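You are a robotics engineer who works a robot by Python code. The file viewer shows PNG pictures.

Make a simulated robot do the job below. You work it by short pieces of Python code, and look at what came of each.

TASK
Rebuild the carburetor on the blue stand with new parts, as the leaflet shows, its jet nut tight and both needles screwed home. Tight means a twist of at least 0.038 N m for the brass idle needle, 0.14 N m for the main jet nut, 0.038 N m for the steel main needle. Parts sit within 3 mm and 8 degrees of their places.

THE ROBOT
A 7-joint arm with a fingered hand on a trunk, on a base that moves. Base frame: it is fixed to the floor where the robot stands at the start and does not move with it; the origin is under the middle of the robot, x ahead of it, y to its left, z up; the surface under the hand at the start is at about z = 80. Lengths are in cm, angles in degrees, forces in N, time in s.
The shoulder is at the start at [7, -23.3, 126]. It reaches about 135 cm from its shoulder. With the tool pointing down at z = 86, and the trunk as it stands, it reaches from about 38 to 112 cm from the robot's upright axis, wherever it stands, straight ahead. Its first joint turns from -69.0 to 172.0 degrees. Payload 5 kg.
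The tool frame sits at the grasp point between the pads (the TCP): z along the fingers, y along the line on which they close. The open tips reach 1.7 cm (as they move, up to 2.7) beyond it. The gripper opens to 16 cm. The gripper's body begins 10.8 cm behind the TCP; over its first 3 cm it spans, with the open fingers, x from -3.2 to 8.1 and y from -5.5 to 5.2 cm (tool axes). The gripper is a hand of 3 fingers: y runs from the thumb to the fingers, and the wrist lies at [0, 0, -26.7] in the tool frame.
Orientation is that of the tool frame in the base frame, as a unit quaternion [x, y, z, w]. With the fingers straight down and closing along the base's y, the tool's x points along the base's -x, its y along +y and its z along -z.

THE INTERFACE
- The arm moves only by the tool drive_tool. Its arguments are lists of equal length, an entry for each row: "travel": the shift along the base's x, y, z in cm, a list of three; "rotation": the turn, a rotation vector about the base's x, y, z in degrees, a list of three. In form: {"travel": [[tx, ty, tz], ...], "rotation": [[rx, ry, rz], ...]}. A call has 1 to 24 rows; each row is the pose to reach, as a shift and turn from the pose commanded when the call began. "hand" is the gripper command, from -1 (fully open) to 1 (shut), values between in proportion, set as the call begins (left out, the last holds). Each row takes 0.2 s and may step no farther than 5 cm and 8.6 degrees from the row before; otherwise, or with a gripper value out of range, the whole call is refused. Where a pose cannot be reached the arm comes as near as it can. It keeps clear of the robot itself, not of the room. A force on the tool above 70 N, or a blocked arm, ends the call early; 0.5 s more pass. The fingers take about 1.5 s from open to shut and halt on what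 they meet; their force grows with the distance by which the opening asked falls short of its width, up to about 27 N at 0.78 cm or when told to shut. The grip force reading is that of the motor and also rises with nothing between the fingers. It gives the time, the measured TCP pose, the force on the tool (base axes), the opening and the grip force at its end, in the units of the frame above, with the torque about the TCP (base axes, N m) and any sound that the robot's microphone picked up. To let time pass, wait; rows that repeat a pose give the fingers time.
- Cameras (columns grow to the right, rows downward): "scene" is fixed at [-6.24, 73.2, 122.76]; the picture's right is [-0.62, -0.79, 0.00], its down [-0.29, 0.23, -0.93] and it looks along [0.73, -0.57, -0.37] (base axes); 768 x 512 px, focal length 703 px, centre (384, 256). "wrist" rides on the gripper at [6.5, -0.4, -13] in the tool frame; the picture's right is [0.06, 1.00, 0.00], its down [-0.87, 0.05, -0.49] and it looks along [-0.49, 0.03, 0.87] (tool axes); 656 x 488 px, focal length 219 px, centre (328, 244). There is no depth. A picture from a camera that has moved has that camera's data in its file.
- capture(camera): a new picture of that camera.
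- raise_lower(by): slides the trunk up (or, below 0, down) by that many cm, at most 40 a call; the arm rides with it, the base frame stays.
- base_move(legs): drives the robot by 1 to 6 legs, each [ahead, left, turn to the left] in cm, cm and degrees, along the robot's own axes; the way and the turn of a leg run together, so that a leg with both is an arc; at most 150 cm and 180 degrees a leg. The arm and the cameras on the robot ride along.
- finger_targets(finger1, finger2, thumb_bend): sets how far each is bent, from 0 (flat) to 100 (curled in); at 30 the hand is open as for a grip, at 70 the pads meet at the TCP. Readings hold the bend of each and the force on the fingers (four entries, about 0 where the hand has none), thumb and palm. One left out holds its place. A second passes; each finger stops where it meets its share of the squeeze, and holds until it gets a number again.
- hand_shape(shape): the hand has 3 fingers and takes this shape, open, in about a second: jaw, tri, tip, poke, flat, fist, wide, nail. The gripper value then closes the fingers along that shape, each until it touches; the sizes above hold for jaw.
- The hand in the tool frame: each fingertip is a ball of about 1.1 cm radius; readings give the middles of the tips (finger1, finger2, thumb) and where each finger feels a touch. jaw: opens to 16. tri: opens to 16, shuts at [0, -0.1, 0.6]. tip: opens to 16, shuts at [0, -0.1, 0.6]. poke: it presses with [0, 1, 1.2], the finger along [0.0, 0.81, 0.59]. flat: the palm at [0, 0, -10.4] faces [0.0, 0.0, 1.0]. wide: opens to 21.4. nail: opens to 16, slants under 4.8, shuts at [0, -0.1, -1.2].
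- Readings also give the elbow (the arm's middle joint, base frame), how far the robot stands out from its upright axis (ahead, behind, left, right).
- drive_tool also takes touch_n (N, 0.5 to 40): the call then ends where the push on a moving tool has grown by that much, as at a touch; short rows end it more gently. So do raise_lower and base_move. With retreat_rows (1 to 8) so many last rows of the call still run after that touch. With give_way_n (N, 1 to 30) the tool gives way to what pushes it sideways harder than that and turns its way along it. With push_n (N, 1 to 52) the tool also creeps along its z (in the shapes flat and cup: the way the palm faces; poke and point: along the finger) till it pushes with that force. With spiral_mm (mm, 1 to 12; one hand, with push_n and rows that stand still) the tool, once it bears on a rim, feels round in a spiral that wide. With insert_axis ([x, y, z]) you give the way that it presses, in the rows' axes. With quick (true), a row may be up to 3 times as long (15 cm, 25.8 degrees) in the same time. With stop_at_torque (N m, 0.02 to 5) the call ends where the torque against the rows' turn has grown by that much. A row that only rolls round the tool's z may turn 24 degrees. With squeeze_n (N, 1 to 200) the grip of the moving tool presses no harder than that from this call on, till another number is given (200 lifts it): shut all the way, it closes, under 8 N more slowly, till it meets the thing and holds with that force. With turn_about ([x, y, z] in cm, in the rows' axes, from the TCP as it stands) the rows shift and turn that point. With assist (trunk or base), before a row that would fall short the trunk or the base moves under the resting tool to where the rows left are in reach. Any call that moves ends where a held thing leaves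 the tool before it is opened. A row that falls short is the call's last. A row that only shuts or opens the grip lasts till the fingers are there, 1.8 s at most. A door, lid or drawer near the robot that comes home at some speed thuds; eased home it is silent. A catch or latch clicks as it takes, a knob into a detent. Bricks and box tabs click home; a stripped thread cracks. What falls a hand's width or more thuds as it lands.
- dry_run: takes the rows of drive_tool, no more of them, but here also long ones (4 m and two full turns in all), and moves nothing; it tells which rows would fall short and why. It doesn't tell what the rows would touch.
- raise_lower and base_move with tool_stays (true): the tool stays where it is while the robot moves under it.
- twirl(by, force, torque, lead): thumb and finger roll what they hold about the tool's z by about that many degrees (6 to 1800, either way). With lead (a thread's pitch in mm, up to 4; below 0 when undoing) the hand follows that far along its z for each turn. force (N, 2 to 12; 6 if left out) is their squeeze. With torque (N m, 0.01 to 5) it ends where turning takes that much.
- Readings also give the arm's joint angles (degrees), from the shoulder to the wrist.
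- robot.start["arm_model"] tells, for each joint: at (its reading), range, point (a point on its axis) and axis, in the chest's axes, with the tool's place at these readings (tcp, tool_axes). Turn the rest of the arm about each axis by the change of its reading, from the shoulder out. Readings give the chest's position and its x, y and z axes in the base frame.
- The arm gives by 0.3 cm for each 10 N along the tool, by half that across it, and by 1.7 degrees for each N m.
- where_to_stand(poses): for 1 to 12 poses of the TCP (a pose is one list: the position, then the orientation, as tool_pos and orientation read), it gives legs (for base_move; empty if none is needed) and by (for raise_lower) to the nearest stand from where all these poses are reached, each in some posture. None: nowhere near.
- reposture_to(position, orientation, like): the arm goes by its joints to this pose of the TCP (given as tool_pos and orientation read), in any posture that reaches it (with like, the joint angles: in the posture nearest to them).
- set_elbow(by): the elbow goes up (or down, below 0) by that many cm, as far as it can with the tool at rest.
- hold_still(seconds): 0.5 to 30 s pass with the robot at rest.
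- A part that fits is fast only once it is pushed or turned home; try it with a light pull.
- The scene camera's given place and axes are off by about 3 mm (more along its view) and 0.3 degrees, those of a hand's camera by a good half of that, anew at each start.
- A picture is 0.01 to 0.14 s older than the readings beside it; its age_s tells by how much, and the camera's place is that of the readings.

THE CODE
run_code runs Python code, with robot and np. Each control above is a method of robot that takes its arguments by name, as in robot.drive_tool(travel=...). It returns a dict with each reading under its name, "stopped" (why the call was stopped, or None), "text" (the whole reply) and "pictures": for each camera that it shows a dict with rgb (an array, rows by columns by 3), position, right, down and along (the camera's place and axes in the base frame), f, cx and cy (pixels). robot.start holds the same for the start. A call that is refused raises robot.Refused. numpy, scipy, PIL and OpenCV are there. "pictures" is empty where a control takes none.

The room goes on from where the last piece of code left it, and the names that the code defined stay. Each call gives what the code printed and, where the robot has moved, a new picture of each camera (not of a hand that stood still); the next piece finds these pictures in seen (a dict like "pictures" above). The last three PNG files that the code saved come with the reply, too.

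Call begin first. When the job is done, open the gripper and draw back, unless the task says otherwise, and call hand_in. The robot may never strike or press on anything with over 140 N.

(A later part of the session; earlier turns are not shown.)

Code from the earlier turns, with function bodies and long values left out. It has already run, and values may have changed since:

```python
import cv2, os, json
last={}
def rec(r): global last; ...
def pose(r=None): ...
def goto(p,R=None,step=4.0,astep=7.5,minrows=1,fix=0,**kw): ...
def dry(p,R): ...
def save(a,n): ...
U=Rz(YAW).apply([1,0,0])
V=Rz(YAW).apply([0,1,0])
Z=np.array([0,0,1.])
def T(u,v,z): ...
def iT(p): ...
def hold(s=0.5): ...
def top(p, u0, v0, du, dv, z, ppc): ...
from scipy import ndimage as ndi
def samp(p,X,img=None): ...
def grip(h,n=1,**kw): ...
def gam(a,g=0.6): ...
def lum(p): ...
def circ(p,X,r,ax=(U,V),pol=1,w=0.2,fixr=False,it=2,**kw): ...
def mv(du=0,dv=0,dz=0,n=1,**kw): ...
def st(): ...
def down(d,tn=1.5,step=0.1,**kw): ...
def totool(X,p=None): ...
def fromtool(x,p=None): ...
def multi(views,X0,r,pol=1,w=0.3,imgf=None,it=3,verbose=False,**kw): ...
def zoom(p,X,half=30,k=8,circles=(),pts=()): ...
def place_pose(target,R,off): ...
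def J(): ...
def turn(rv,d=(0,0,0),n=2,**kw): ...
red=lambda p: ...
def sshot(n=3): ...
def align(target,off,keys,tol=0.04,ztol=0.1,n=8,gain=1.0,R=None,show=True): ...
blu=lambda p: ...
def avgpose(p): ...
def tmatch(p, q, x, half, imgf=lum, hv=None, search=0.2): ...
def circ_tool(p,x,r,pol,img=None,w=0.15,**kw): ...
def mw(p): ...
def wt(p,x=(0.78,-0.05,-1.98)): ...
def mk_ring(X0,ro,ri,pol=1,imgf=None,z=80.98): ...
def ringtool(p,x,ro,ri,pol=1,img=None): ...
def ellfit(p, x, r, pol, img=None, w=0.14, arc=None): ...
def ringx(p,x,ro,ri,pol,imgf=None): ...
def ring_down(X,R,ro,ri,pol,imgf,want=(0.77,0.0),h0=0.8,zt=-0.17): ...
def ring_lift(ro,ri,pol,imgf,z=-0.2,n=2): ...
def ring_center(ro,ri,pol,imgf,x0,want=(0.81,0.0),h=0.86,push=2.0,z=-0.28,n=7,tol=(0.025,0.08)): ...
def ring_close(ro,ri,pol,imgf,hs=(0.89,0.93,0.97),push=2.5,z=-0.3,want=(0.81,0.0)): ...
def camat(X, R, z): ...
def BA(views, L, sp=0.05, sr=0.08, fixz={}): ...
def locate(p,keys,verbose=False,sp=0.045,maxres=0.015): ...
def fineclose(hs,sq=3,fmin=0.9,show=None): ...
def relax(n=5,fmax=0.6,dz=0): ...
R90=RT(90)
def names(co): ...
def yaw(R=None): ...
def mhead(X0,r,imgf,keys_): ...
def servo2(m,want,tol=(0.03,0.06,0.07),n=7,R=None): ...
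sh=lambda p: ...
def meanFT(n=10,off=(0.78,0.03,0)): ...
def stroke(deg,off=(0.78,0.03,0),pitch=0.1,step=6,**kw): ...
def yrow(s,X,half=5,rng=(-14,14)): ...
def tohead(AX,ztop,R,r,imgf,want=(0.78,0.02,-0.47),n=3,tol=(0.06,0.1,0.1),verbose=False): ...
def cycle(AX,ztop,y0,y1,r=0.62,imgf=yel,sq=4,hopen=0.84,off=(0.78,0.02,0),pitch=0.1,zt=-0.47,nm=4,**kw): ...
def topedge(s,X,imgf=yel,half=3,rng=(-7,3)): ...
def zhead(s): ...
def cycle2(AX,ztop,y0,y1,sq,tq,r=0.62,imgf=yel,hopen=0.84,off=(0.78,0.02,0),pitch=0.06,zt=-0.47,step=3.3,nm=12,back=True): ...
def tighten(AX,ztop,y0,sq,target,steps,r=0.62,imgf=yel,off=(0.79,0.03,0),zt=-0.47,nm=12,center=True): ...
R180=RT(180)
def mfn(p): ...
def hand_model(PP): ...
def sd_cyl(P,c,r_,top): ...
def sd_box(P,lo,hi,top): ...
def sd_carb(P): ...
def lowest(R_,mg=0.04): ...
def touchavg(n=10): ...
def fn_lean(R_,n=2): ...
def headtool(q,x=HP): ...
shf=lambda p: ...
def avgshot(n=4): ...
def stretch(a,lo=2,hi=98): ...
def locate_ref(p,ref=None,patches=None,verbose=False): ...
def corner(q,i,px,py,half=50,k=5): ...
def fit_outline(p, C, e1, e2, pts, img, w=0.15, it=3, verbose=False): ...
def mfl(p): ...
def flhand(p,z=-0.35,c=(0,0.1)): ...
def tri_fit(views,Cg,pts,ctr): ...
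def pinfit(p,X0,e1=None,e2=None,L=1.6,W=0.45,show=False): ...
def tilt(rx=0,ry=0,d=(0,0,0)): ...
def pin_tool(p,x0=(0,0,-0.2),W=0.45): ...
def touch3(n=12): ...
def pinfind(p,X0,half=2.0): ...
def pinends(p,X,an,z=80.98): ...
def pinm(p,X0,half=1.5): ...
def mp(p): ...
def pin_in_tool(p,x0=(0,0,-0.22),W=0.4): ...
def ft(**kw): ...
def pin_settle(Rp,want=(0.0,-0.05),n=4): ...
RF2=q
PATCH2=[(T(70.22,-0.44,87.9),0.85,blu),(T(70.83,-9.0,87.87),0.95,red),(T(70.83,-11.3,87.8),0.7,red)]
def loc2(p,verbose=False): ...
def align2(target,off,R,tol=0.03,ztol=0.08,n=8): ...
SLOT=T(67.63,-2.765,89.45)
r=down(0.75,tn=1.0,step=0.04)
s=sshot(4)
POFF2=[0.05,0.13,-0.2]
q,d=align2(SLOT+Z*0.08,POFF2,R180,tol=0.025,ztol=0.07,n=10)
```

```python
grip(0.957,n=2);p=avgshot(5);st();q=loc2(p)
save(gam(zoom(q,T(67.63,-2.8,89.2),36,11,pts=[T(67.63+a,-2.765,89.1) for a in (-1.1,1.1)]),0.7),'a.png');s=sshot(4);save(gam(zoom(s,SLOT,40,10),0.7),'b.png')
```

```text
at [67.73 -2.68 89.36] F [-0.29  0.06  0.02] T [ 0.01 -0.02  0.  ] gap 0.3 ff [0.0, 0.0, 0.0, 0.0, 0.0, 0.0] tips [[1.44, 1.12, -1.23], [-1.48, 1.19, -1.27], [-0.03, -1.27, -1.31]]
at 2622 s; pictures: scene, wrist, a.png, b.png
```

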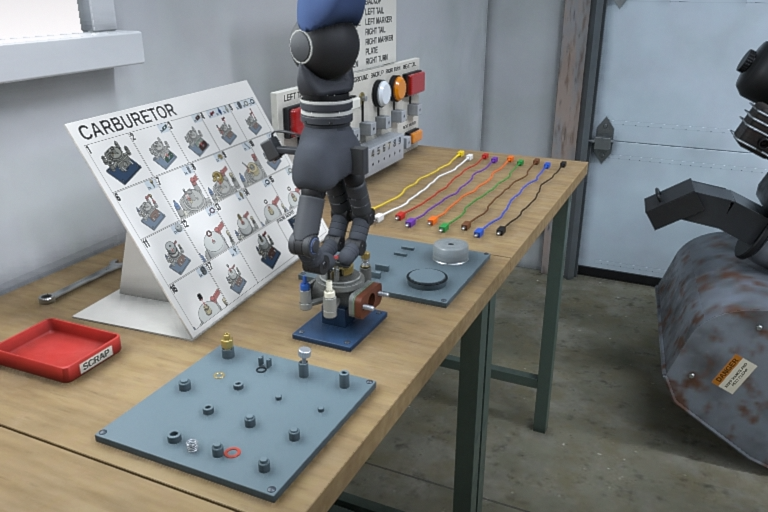

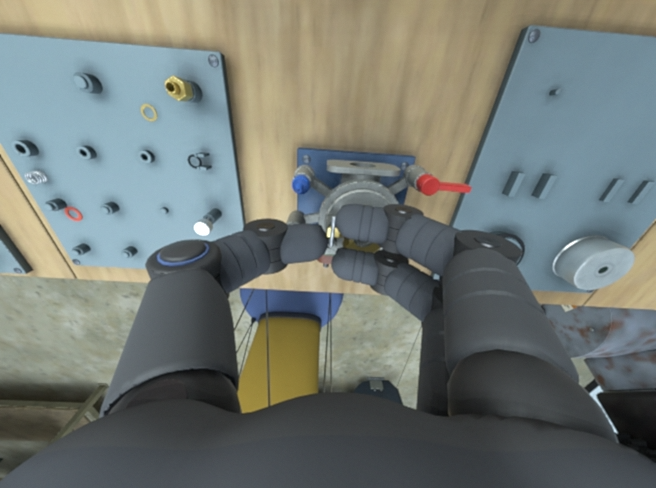

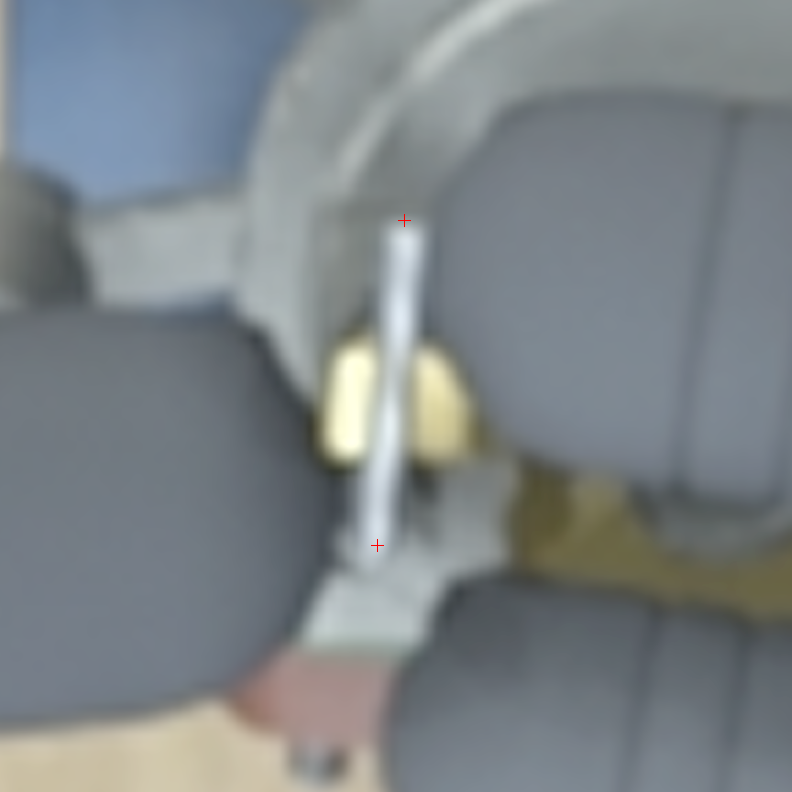

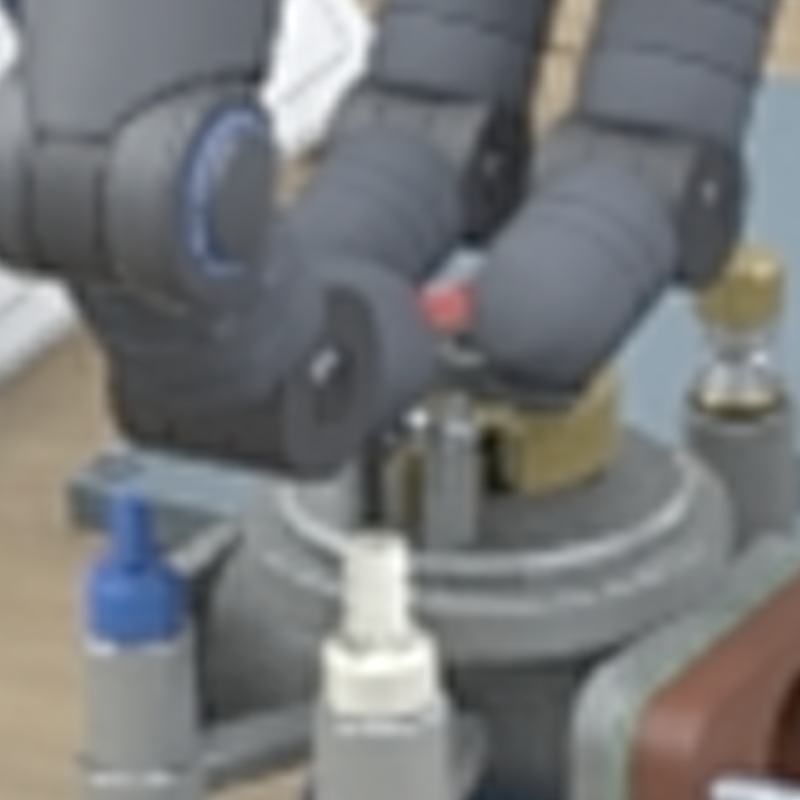

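```python
mv(dz=0.6,n=3);grip(0.7,n=3);mv(dz=1.0,n=2)
VV=[]
for (u,v) in [(63.5,-7.5),(63.5,2.0),(63.5,-2.7)]:
    goto(T(u,v,91),R180,step=1.5);q=locate(avgshot(4),['tube','ihead','wtop']);VV.append(q)
    for z in (89.1,89.5):
        X,an,L_=pinfit(q,T(67.63,-2.77,z),W=0.3);print(z,iT(X).round(3),round(an,1),round(L_,2))
save(np.hstack([gam(zoom(q,T(67.63,-3.2,89.1),36,7),0.8) for q in VV]),'a.png');s=sshot(4);save(gam(zoom(s,SLOT,36,11),0.8),'b.png')
```

```text
89.1 [67.81 -2.71 89.1 ] -0.1 2.04
89.5 [67.87 -2.81 89.5 ] -0.0 2.0
89.1 [67.83 -2.81 89.1 ] -0.6 2.08
89.5 [67.87 -2.67 89.5 ] -0.6 2.0
89.1 [67.83 -2.76 89.1 ] -0.2 2.0
89.5 [67.87 -2.75 89.5 ] -0.3 1.92
at 2631 s; pictures: scene, wrist, a.png, b.png
```

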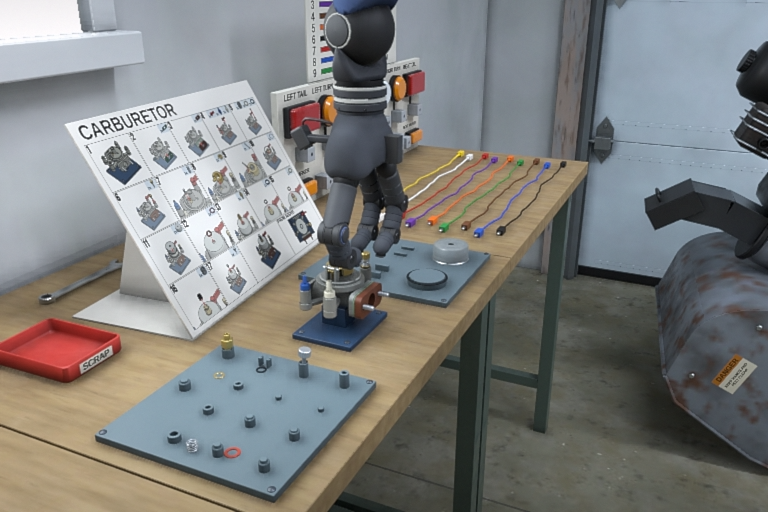

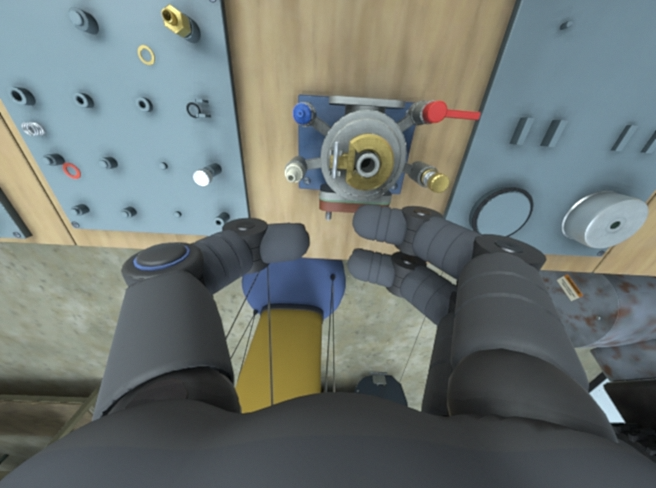

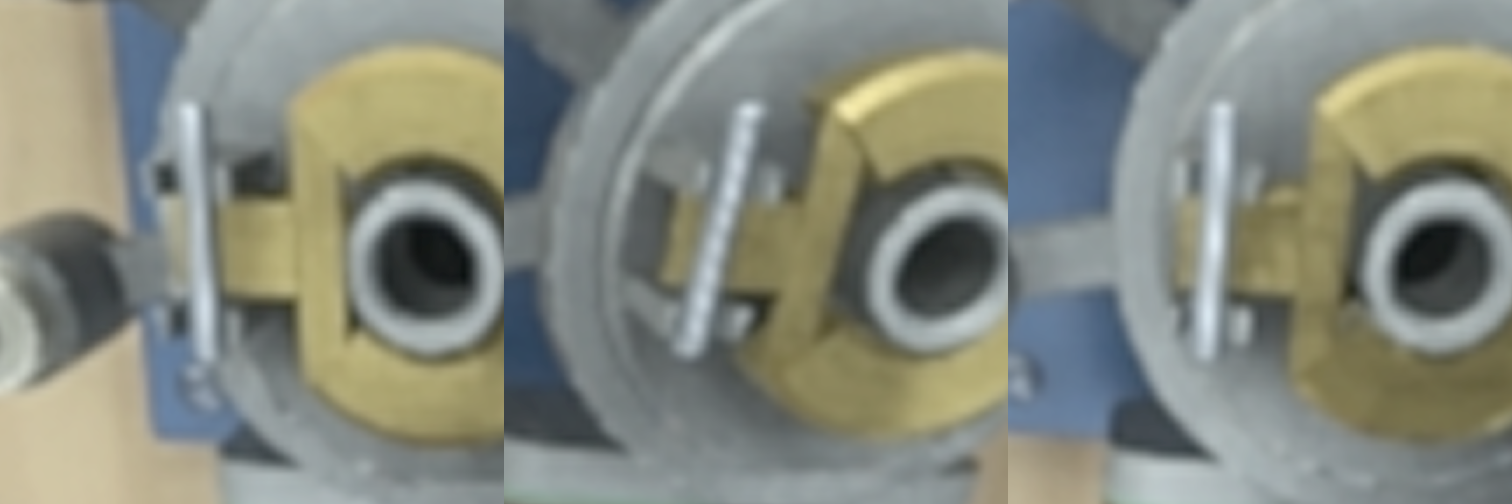

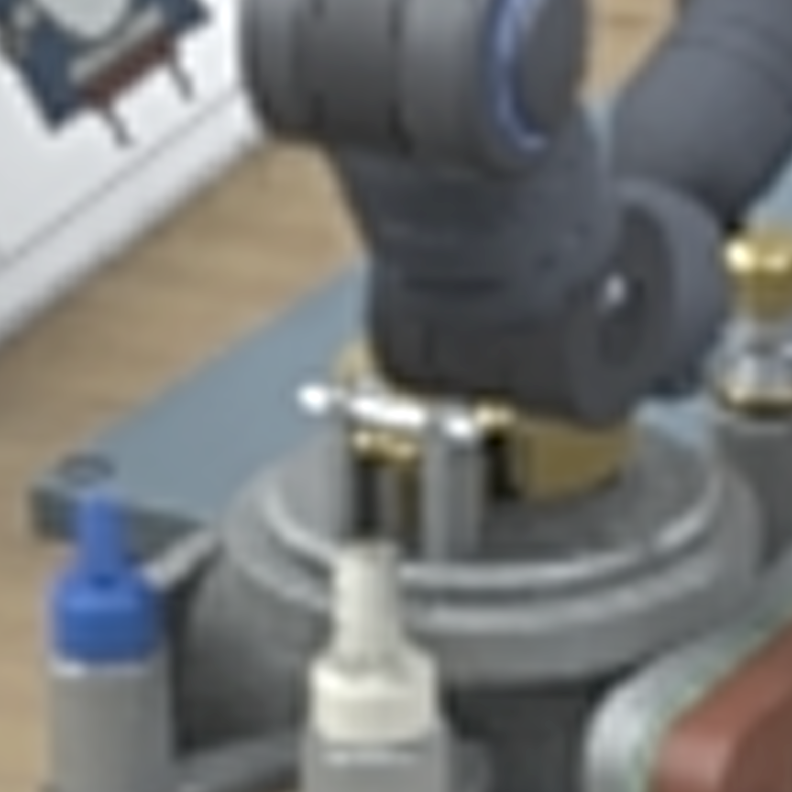

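```python
goto(T(66,-2.77,92),R180,step=1.5);grip(0.66,n=3)
print(dry(T(67.63,-2.77,92),R90)[:200])
goto(T(67.63,-2.77,92),R90,step=1.5,astep=6);J()
goto(T(67.63,-2.77,89.9),R90,step=0.6,touch_n=1.5);st()
p=avgshot(4);q=locate(p,['tube','ihead','wtop'],verbose=True)
X,an,L_=pinfit(q,T(67.7,-2.77,89.22),W=0.3);X2,L2=pinends(q,X,an,z=89.22);print(iT(X).round(3),iT(X2).round(3),L2,totool(X2,q))
save(gam(zoom(q,T(67.63,-3.2,89.1),70,6,pts=[T(67.63+a,-2.765,89.22) for a in (-1.1,1.1)]),0.8),'a.png')
```

```text
every row is in reach
fingertips at the last pose, as now bent (base frame): [[60.2, 25.8, 93.2], [58.8, 28.5, 93.2], [63.9, 29.4, 93.3]]
J [110.9, 31.4, -115.8, 104.7, -71.3, 13.6, -18.3] chest z 124.28 elbow [ 45.78 -38.03 140.55] at [67.77 -2.76 91.95] None
at [67.56 -2.94 89.95] F [-0.45 -0.89  0.6 ] T [ 0.02 -0.01  0.01] gap 2.63 ff [0.1, 0.1, 0.0, 0.0, 0.0, 0.0] tips [[1.53, 2.43, -1.24], [-1.53, 2.41, -1.15], [-0.04, -2.46, -1.37]] 
    tube [-0.066, 0.044, 0.0] 0.461 0.01 48
    ihead [-0.047, 0.092, 0.0] 0.621 0.012 48
    wtop [-0.025, 0.061, 0.0] 0.129 0.001 48
[67.58 -2.63 89.22] [67.92 -2.6  89.22] 2.469490704576655 [-0.24 -0.34  0.76]
at 2638 s; pictures: scene, wrist, a.png
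```

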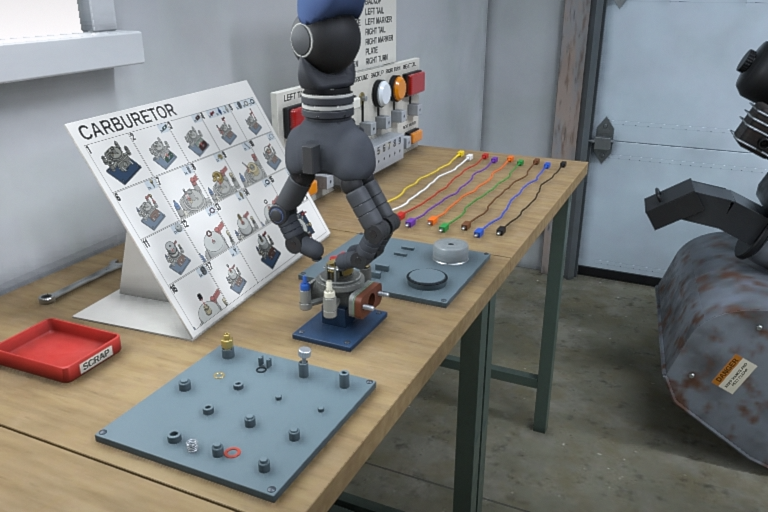

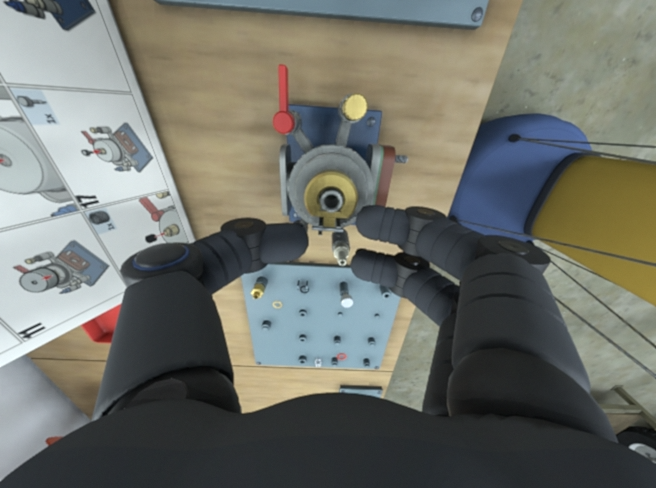

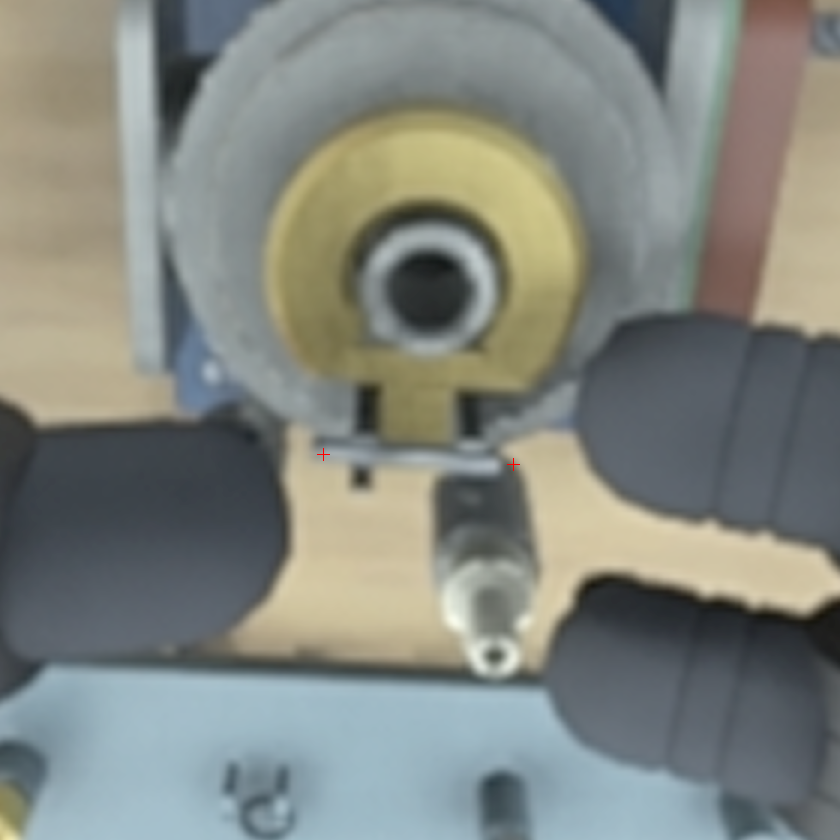

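```python
K3=['tube','ihead','wtop']
def pinview(q): return gam(zoom(q,T(67.63,-2.9,89.2),32,8,pts=[T(67.63+a,-2.765,89.22) for a in (-1.1,1.1)]),0.8)
goto(T(67.56,-2.8,89.0),R90,step=0.15,touch_n=1.2);st()
q,d=align(T(67.45,-2.78,88.97),[0,0,0],K3,tol=0.05,ztol=0.06,n=5,R=R90)
ims=[pinview(locate(avgshot(3),K3))]
for u in (67.25,67.12):
    q,d=align(T(u,-2.78,88.97),[0,0,0],K3,tol=0.06,ztol=0.1,n=2,R=R90,gain=0.8)
    ims.append(pinview(locate(avgshot(3),K3)));st()
save(np.hstack(ims),'a.png')
```

```text
at [67.58 -2.72 89.07] F [0.18 0.36 0.6 ] T [ 0.   -0.01 -0.03] gap 2.63 ff [0.1, 0.0, 0.0, 0.0, 0.0, 0.0] tips [[1.53, 2.43, -1.24], [-1.53, 2.41, -1.15], [-0.04, -2.46, -1.37]] 
  err [-0.113, -0.064, -0.143] 3
  err [-0.008, -0.019, 0.085] 3
  err [0.012, 0.038, 0.016] 3
  err [-0.185, 0.038, 0.017] 3
  err [-0.014, -0.058, -0.005] 3
at [67.31 -2.66 88.93] F [ 0.35 -0.09 -0.05] T [ 0.03 -0.01  0.  ] gap 2.63 ff [0.0, 0.0, 0.0, 0.1, 0.1, 0.1] tips [[1.53, 2.43, -1.24], [-1.53, 2.41, -1.15], [-0.04, -2.46, -1.37]] 
  err [-0.148, -0.059, -0.007] 3
  err [-0.081, 0.044, -0.009] 3
at [67.28 -2.8  89.02] F [0.14 0.49 0.08] T [0.02 0.01 0.02] gap 2.63 ff [0.1, 0.0, 0.1, 0.0, 0.0, 0.0] tips [[1.53, 2.43, -1.24], [-1.53, 2.41, -1.15], [-0.04, -2.46, -1.37]]
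at 2648 s; pictures: scene, wrist, a.png
```

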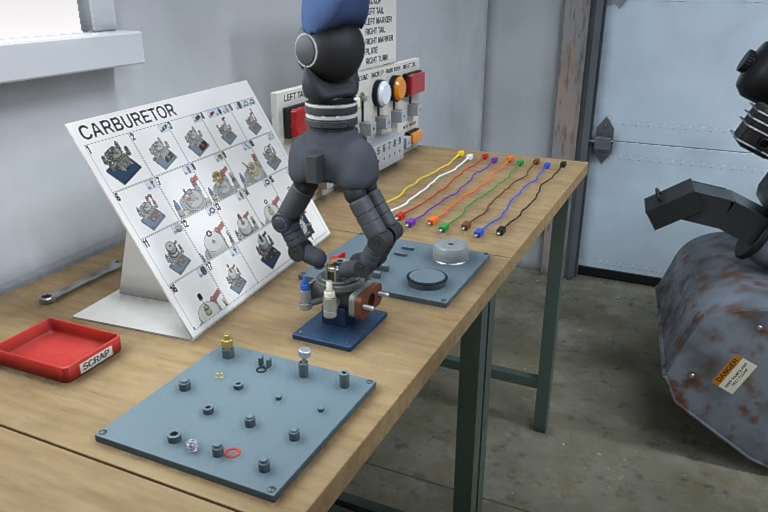

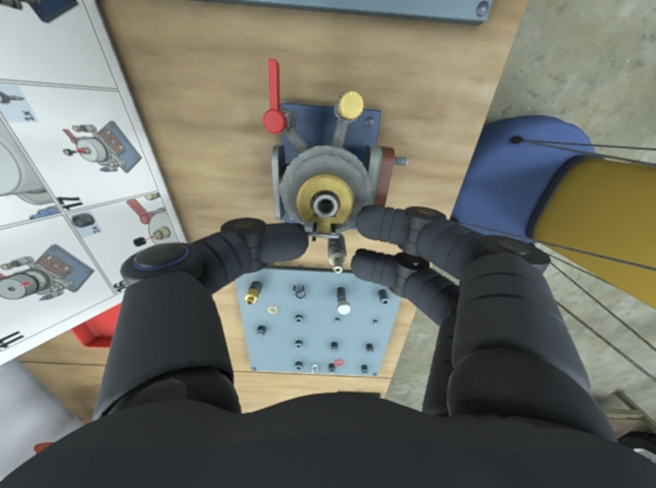

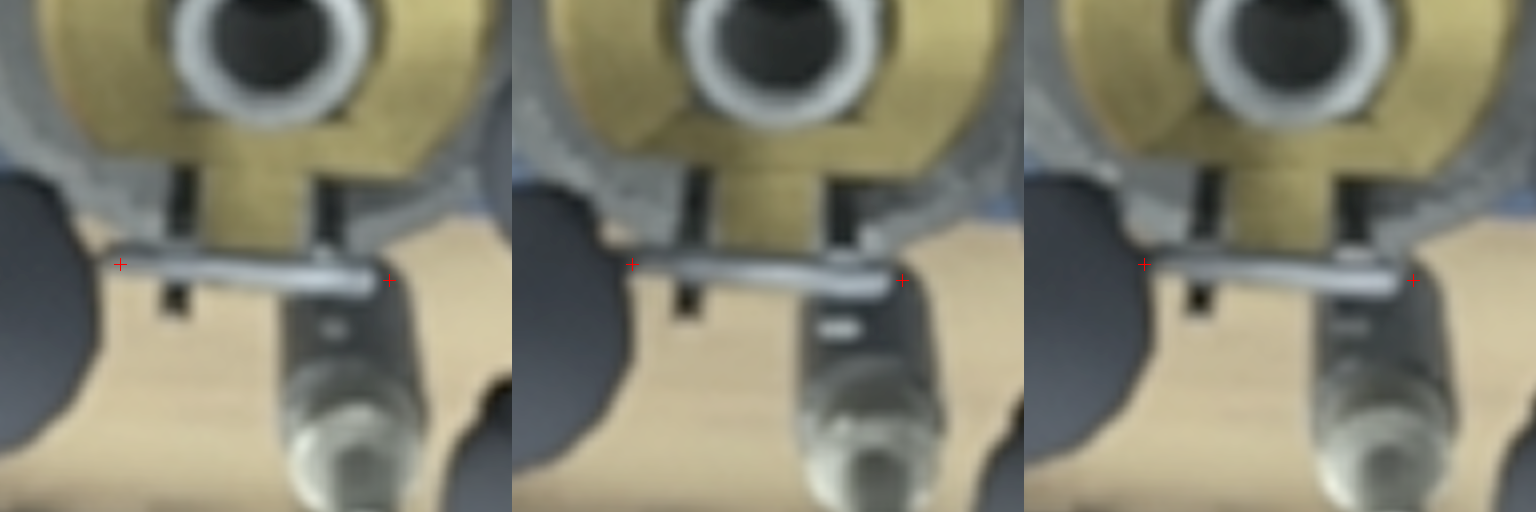

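```python
def pinend(q):
    a=np.arange(-1.5,-0.7,0.01);I=samp(q,T(67.63,-2.74,89.25)+a[:,None,None]*U+np.linspace(-0.04,0.04,3)[None,:,None]*V,lum(q)).mean(1)
    g=ndi.gaussian_filter1d(np.gradient(I),3);return round(a[g.argmax()],2)
ims=[]
for k in range(4):
    mv(du=-0.07);q=locate(avgshot(3),K3);e=pinend(q);print(iT(q['tool'][0]).round(2),e,last['finger forces']);ims.append(pinview(q))
    if e<=-1.07: break
save(np.hstack(ims),'a.png')
```

```text
[67.13 -2.77 89.04] -1.04 [0.0, 0.0, 0.0, 0.0, 0.1, 0.1]
[67.02 -2.76 88.98] -1.12 [0.0, 0.1, 0.0, 0.1, 0.0, 0.0]
at 2650 s; pictures: scene, wrist, a.png
```

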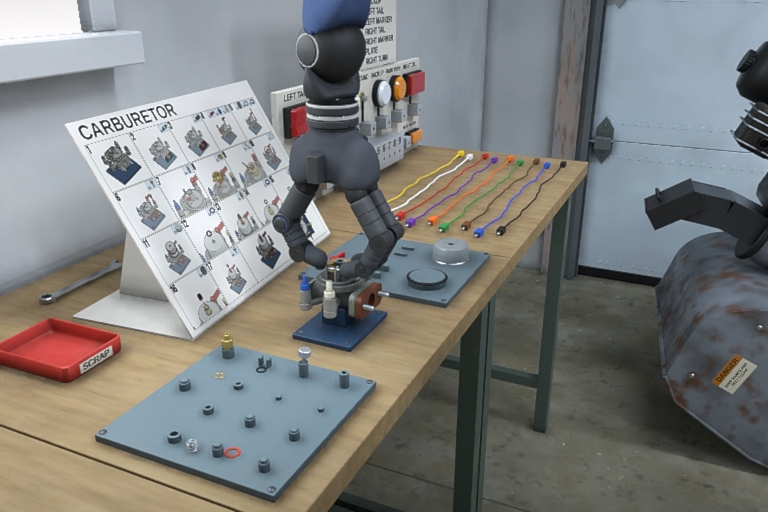

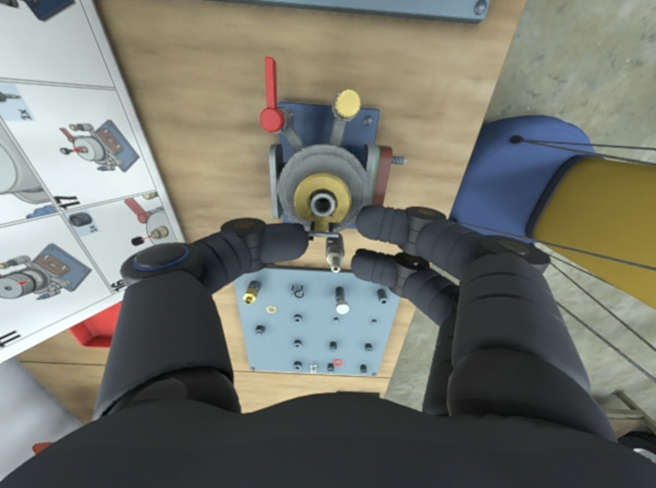

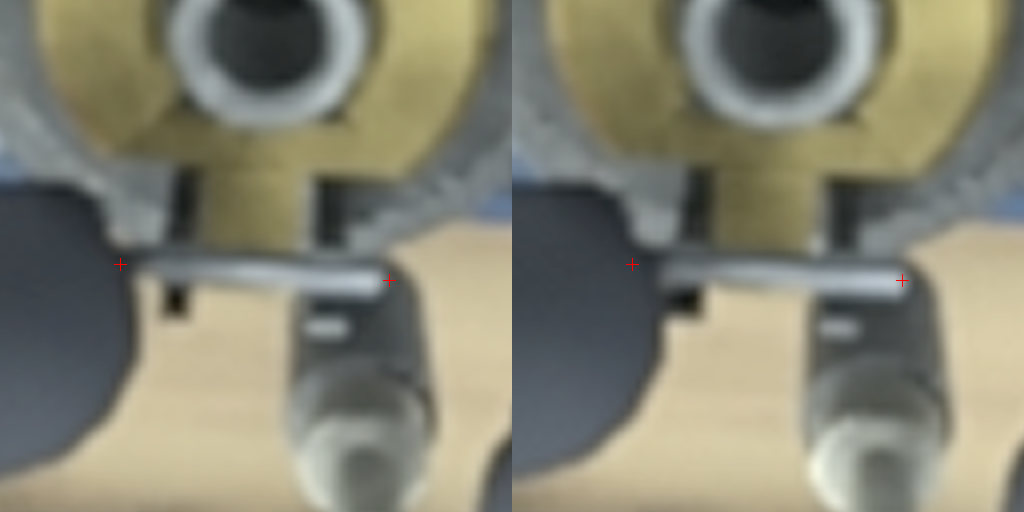

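```python
mv(du=0.4,n=2);mv(dz=3,n=3);qa=locate(avgshot(4),K3)
goto(T(67.6,-9,92),R90,step=2);qb=locate(avgshot(3),K3)
goto(T(62.1,-17,90),R90,step=2.5);v1=avgpose(avgshot(3))
goto(T(62.1,-17,86.5),R90,step=2.5);v2=avgpose(avgshot(3))
goto(T(62.1,-21.4,86.5),R90,step=2.5);v3=avgpose(avgshot(3))
save(np.hstack([top(v2,62.1,-21.36,9,9,81.95,70),top(v3,62.1,-21.36,9,9,81.95,70)]),'a.png')
s=sshot(4);save(np.hstack([zoom(s,T(62.1,-21.36,81.9),36,9),zoom(s,T(67.6,-4.8,87),60,5)[:,:][:600].repeat(1,0) if False else cv2.resize(zoom(s,T(67.6,-4.8,87),60,6),(648,648))]),'b.png')
save(gam(zoom(qa,T(67.63,-4,88),80,5),0.8),'c.png')
```

```text
at 2659 s; pictures: scene, wrist, a.png, b.png, c.png
```

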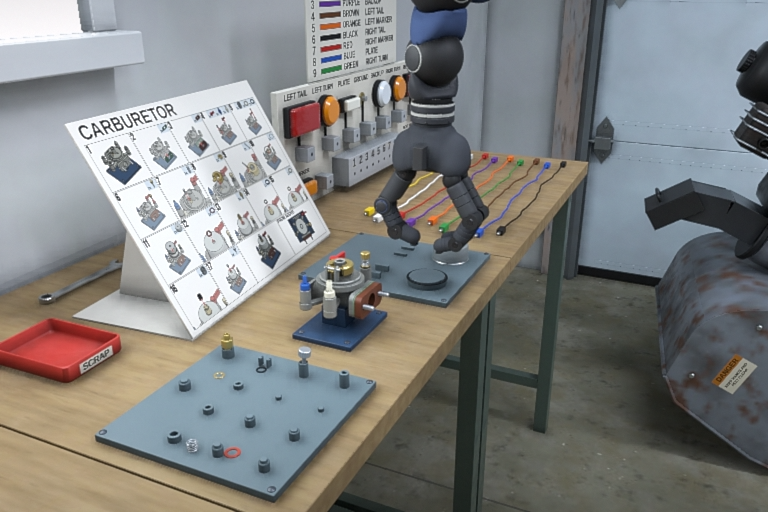

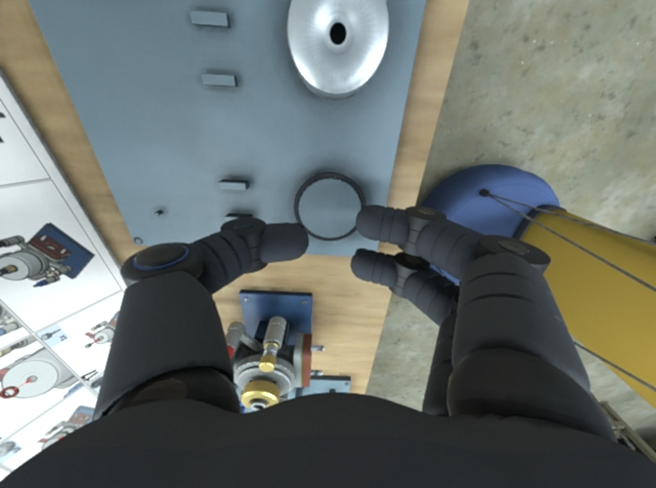

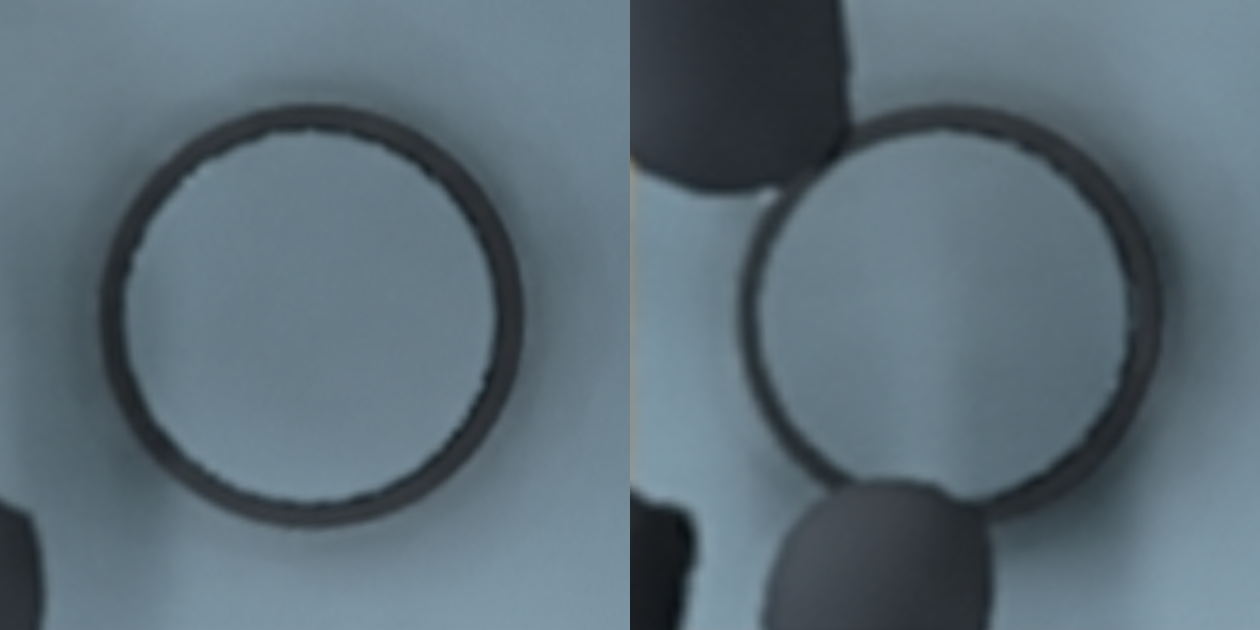

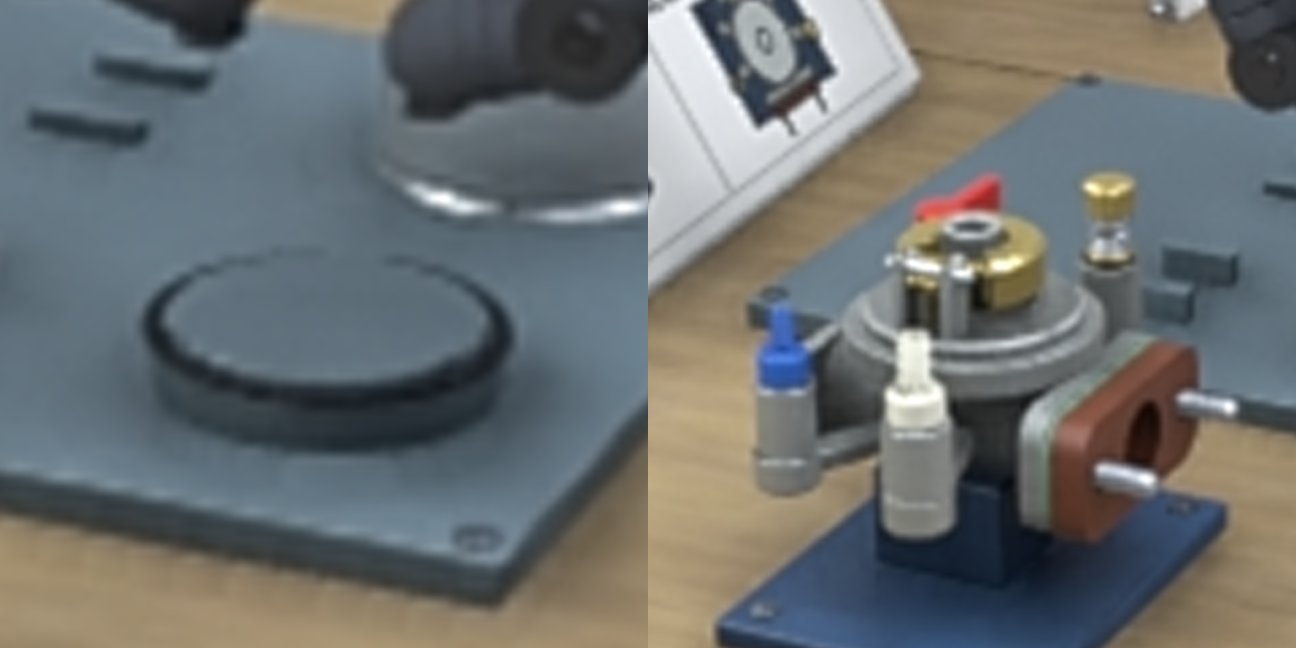

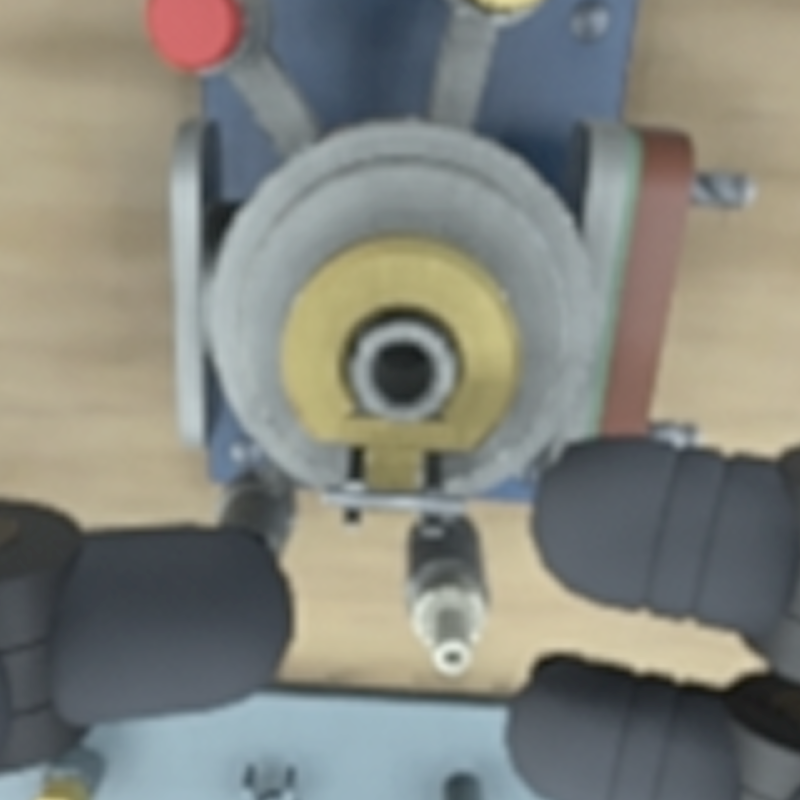

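```python
XR,rR=multi([v1,v2,v3],T(62.1,-21.36,81.95),3.02,pol=1,w=0.25,arc=[(-50,50),(130,230)],n=72)
for p in (v1,v2):
    print([ (iT(c[0]).round(2),round(c[1],3),round(c[2],3)) for c in (circ(p,XR,3.02,pol=1,w=0.2,n=72),circ(p,XR,2.65,pol=-1,w=0.2,n=72))])
pts=[T(63.25,v,z) for z in (86.0,86.4,86.8) for v in (-6.8,-5.8,-4.8,-3.8,-2.8)]
a=zoom(s,T(66.5,-4.8,86.8),50,9,circles=[(T(67.65,-4.825,87.4),3.0),(T(67.65,-4.825,87.7),2.5,None,(0,255,0))],pts=pts)
b=zoom(s,XR,36,12,circles=[(T(*iT(XR)[:2],81.95),3.02),(T(*iT(XR)[:2],80.88),2.85,None,(0,255,0)),(T(*iT(XR)[:2],82.15),2.62,None,(255,255,0))])
save(a,'a.png');save(b,'b.png')
for q in (qa,qb):
    print([ (iT(c[0]).round(2),round(c[1],3),round(c[2],3)) for c in (circ(q,T(67.65,-4.825,87.4),3.0,pol=0,w=0.2,arc=[(-130,-50),(30,60),(120,150)]),circ(q,T(67.65,-4.825,87.7),2.5,pol=0,w=0.2,arc=[(-160,-20)],fixr=True))])
```

```text
[ 62.09 -21.33  81.7 ] r 3.07 n 3 res px 0.8
[(array([ 62.17, -21.34,  81.7 ]), np.float64(3.066), np.float64(0.009)), (array([ 62.16, -21.31,  81.7 ]), np.float64(2.669), np.float64(0.01))]
[(array([ 62.07, -21.29,  81.7 ]), np.float64(3.081), np.float64(0.001)), (array([ 62.06, -21.26,  81.7 ]), np.float64(2.681), np.float64(0.008))]
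[(array([67.64, -4.93, 87.4 ]), np.float64(3.051), np.float64(0.01)), (array([67.63, -4.93, 87.7 ]), np.float64(2.5), np.float64(0.025))]
[(array([67.67, -4.99, 87.4 ]), np.float64(3.04), np.float64(0.011)), (array([67.63, -5.05, 87.7 ]), np.float64(2.5), np.float64(0.022))]
at 2659 s; pictures: a.png, b.png
```

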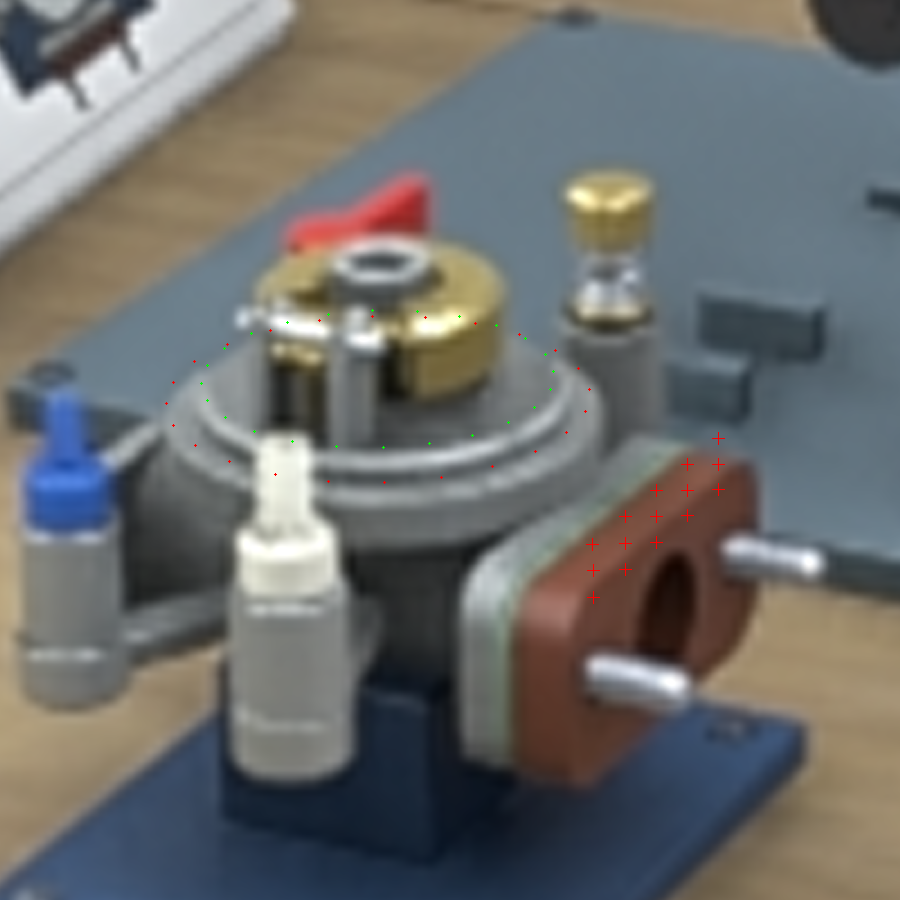

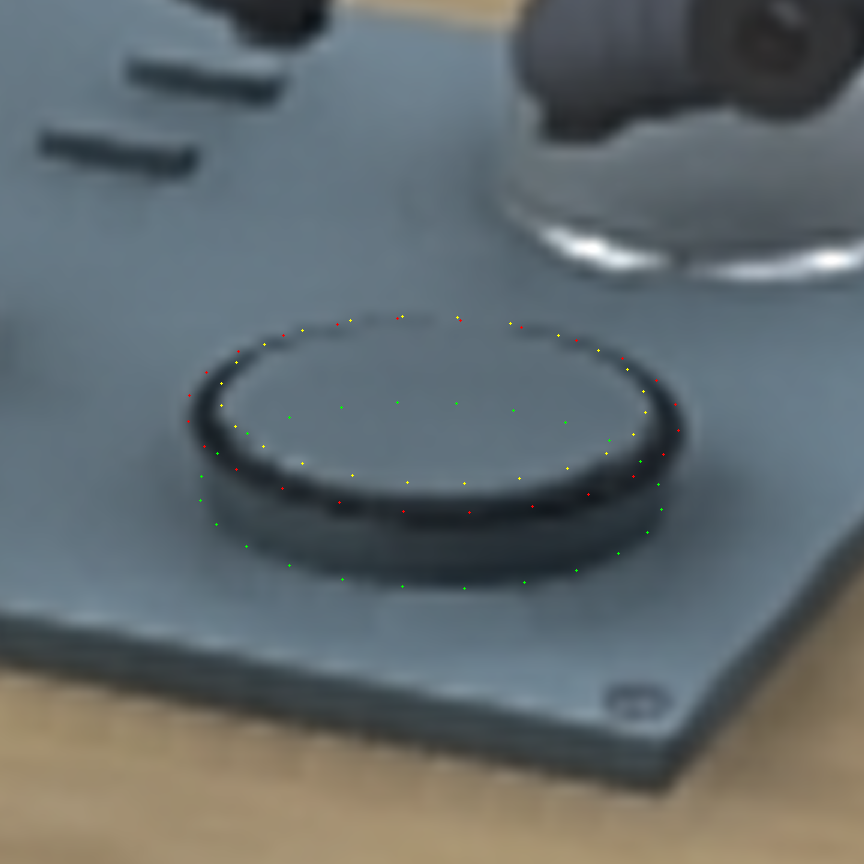

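```python
goto(T(62.1,-21.3,90),R90,step=2)
rec(robot.hand_shape(shape='jaw'));grip(0.1,n=6,squeeze_n=4);st()
XR=T(62.08,-21.33,81.85)
goto(place_pose(XR+Z*2,R90,[0,0.15,0.85]),R90,step=1.5);
def mR(p):
    q=avgpose(p);X,r,res,n=circ(q,XR,3.04,pol=1,w=0.3,arc=[(-135,-45),(60,110)],n=90,fixr=True,it=3);print('   ring',iT(X).round(2),round(res,3),n);return X,q
q,e=servo2(mR,[0,0.15,2.4],tol=(0.07,0.07,0.15),n=4,R=R90)
save(gam(zoom(q,XR,90,5,circles=[(XR,3.04)]),0.7),'a.png');s=sshot(3);save(gam(zoom(s,XR+Z,60,7),0.7),'b.png')
```

```text
at [ 62.22 -21.26  89.98] F [0.05 0.09 0.04] T [ 0.02 -0.    0.01] gap 7.2 ff [0.0, 0.0, 0.0, 0.0, 0.1, 0.1] tips [[1.44, 4.6, 0.58], [-1.44, 4.68, 0.6], [0.11, -4.81, 0.55]] 
   ring [ 62.16 -21.42  81.85] 0.011 31
  e [ 0.04 -0.17  0.38]
   ring [ 62.19 -21.45  81.85] 0.014 31
  e [-0.04 -0.01 -0.01]
at 2667 s; pictures: scene, wrist, a.png, b.png
```

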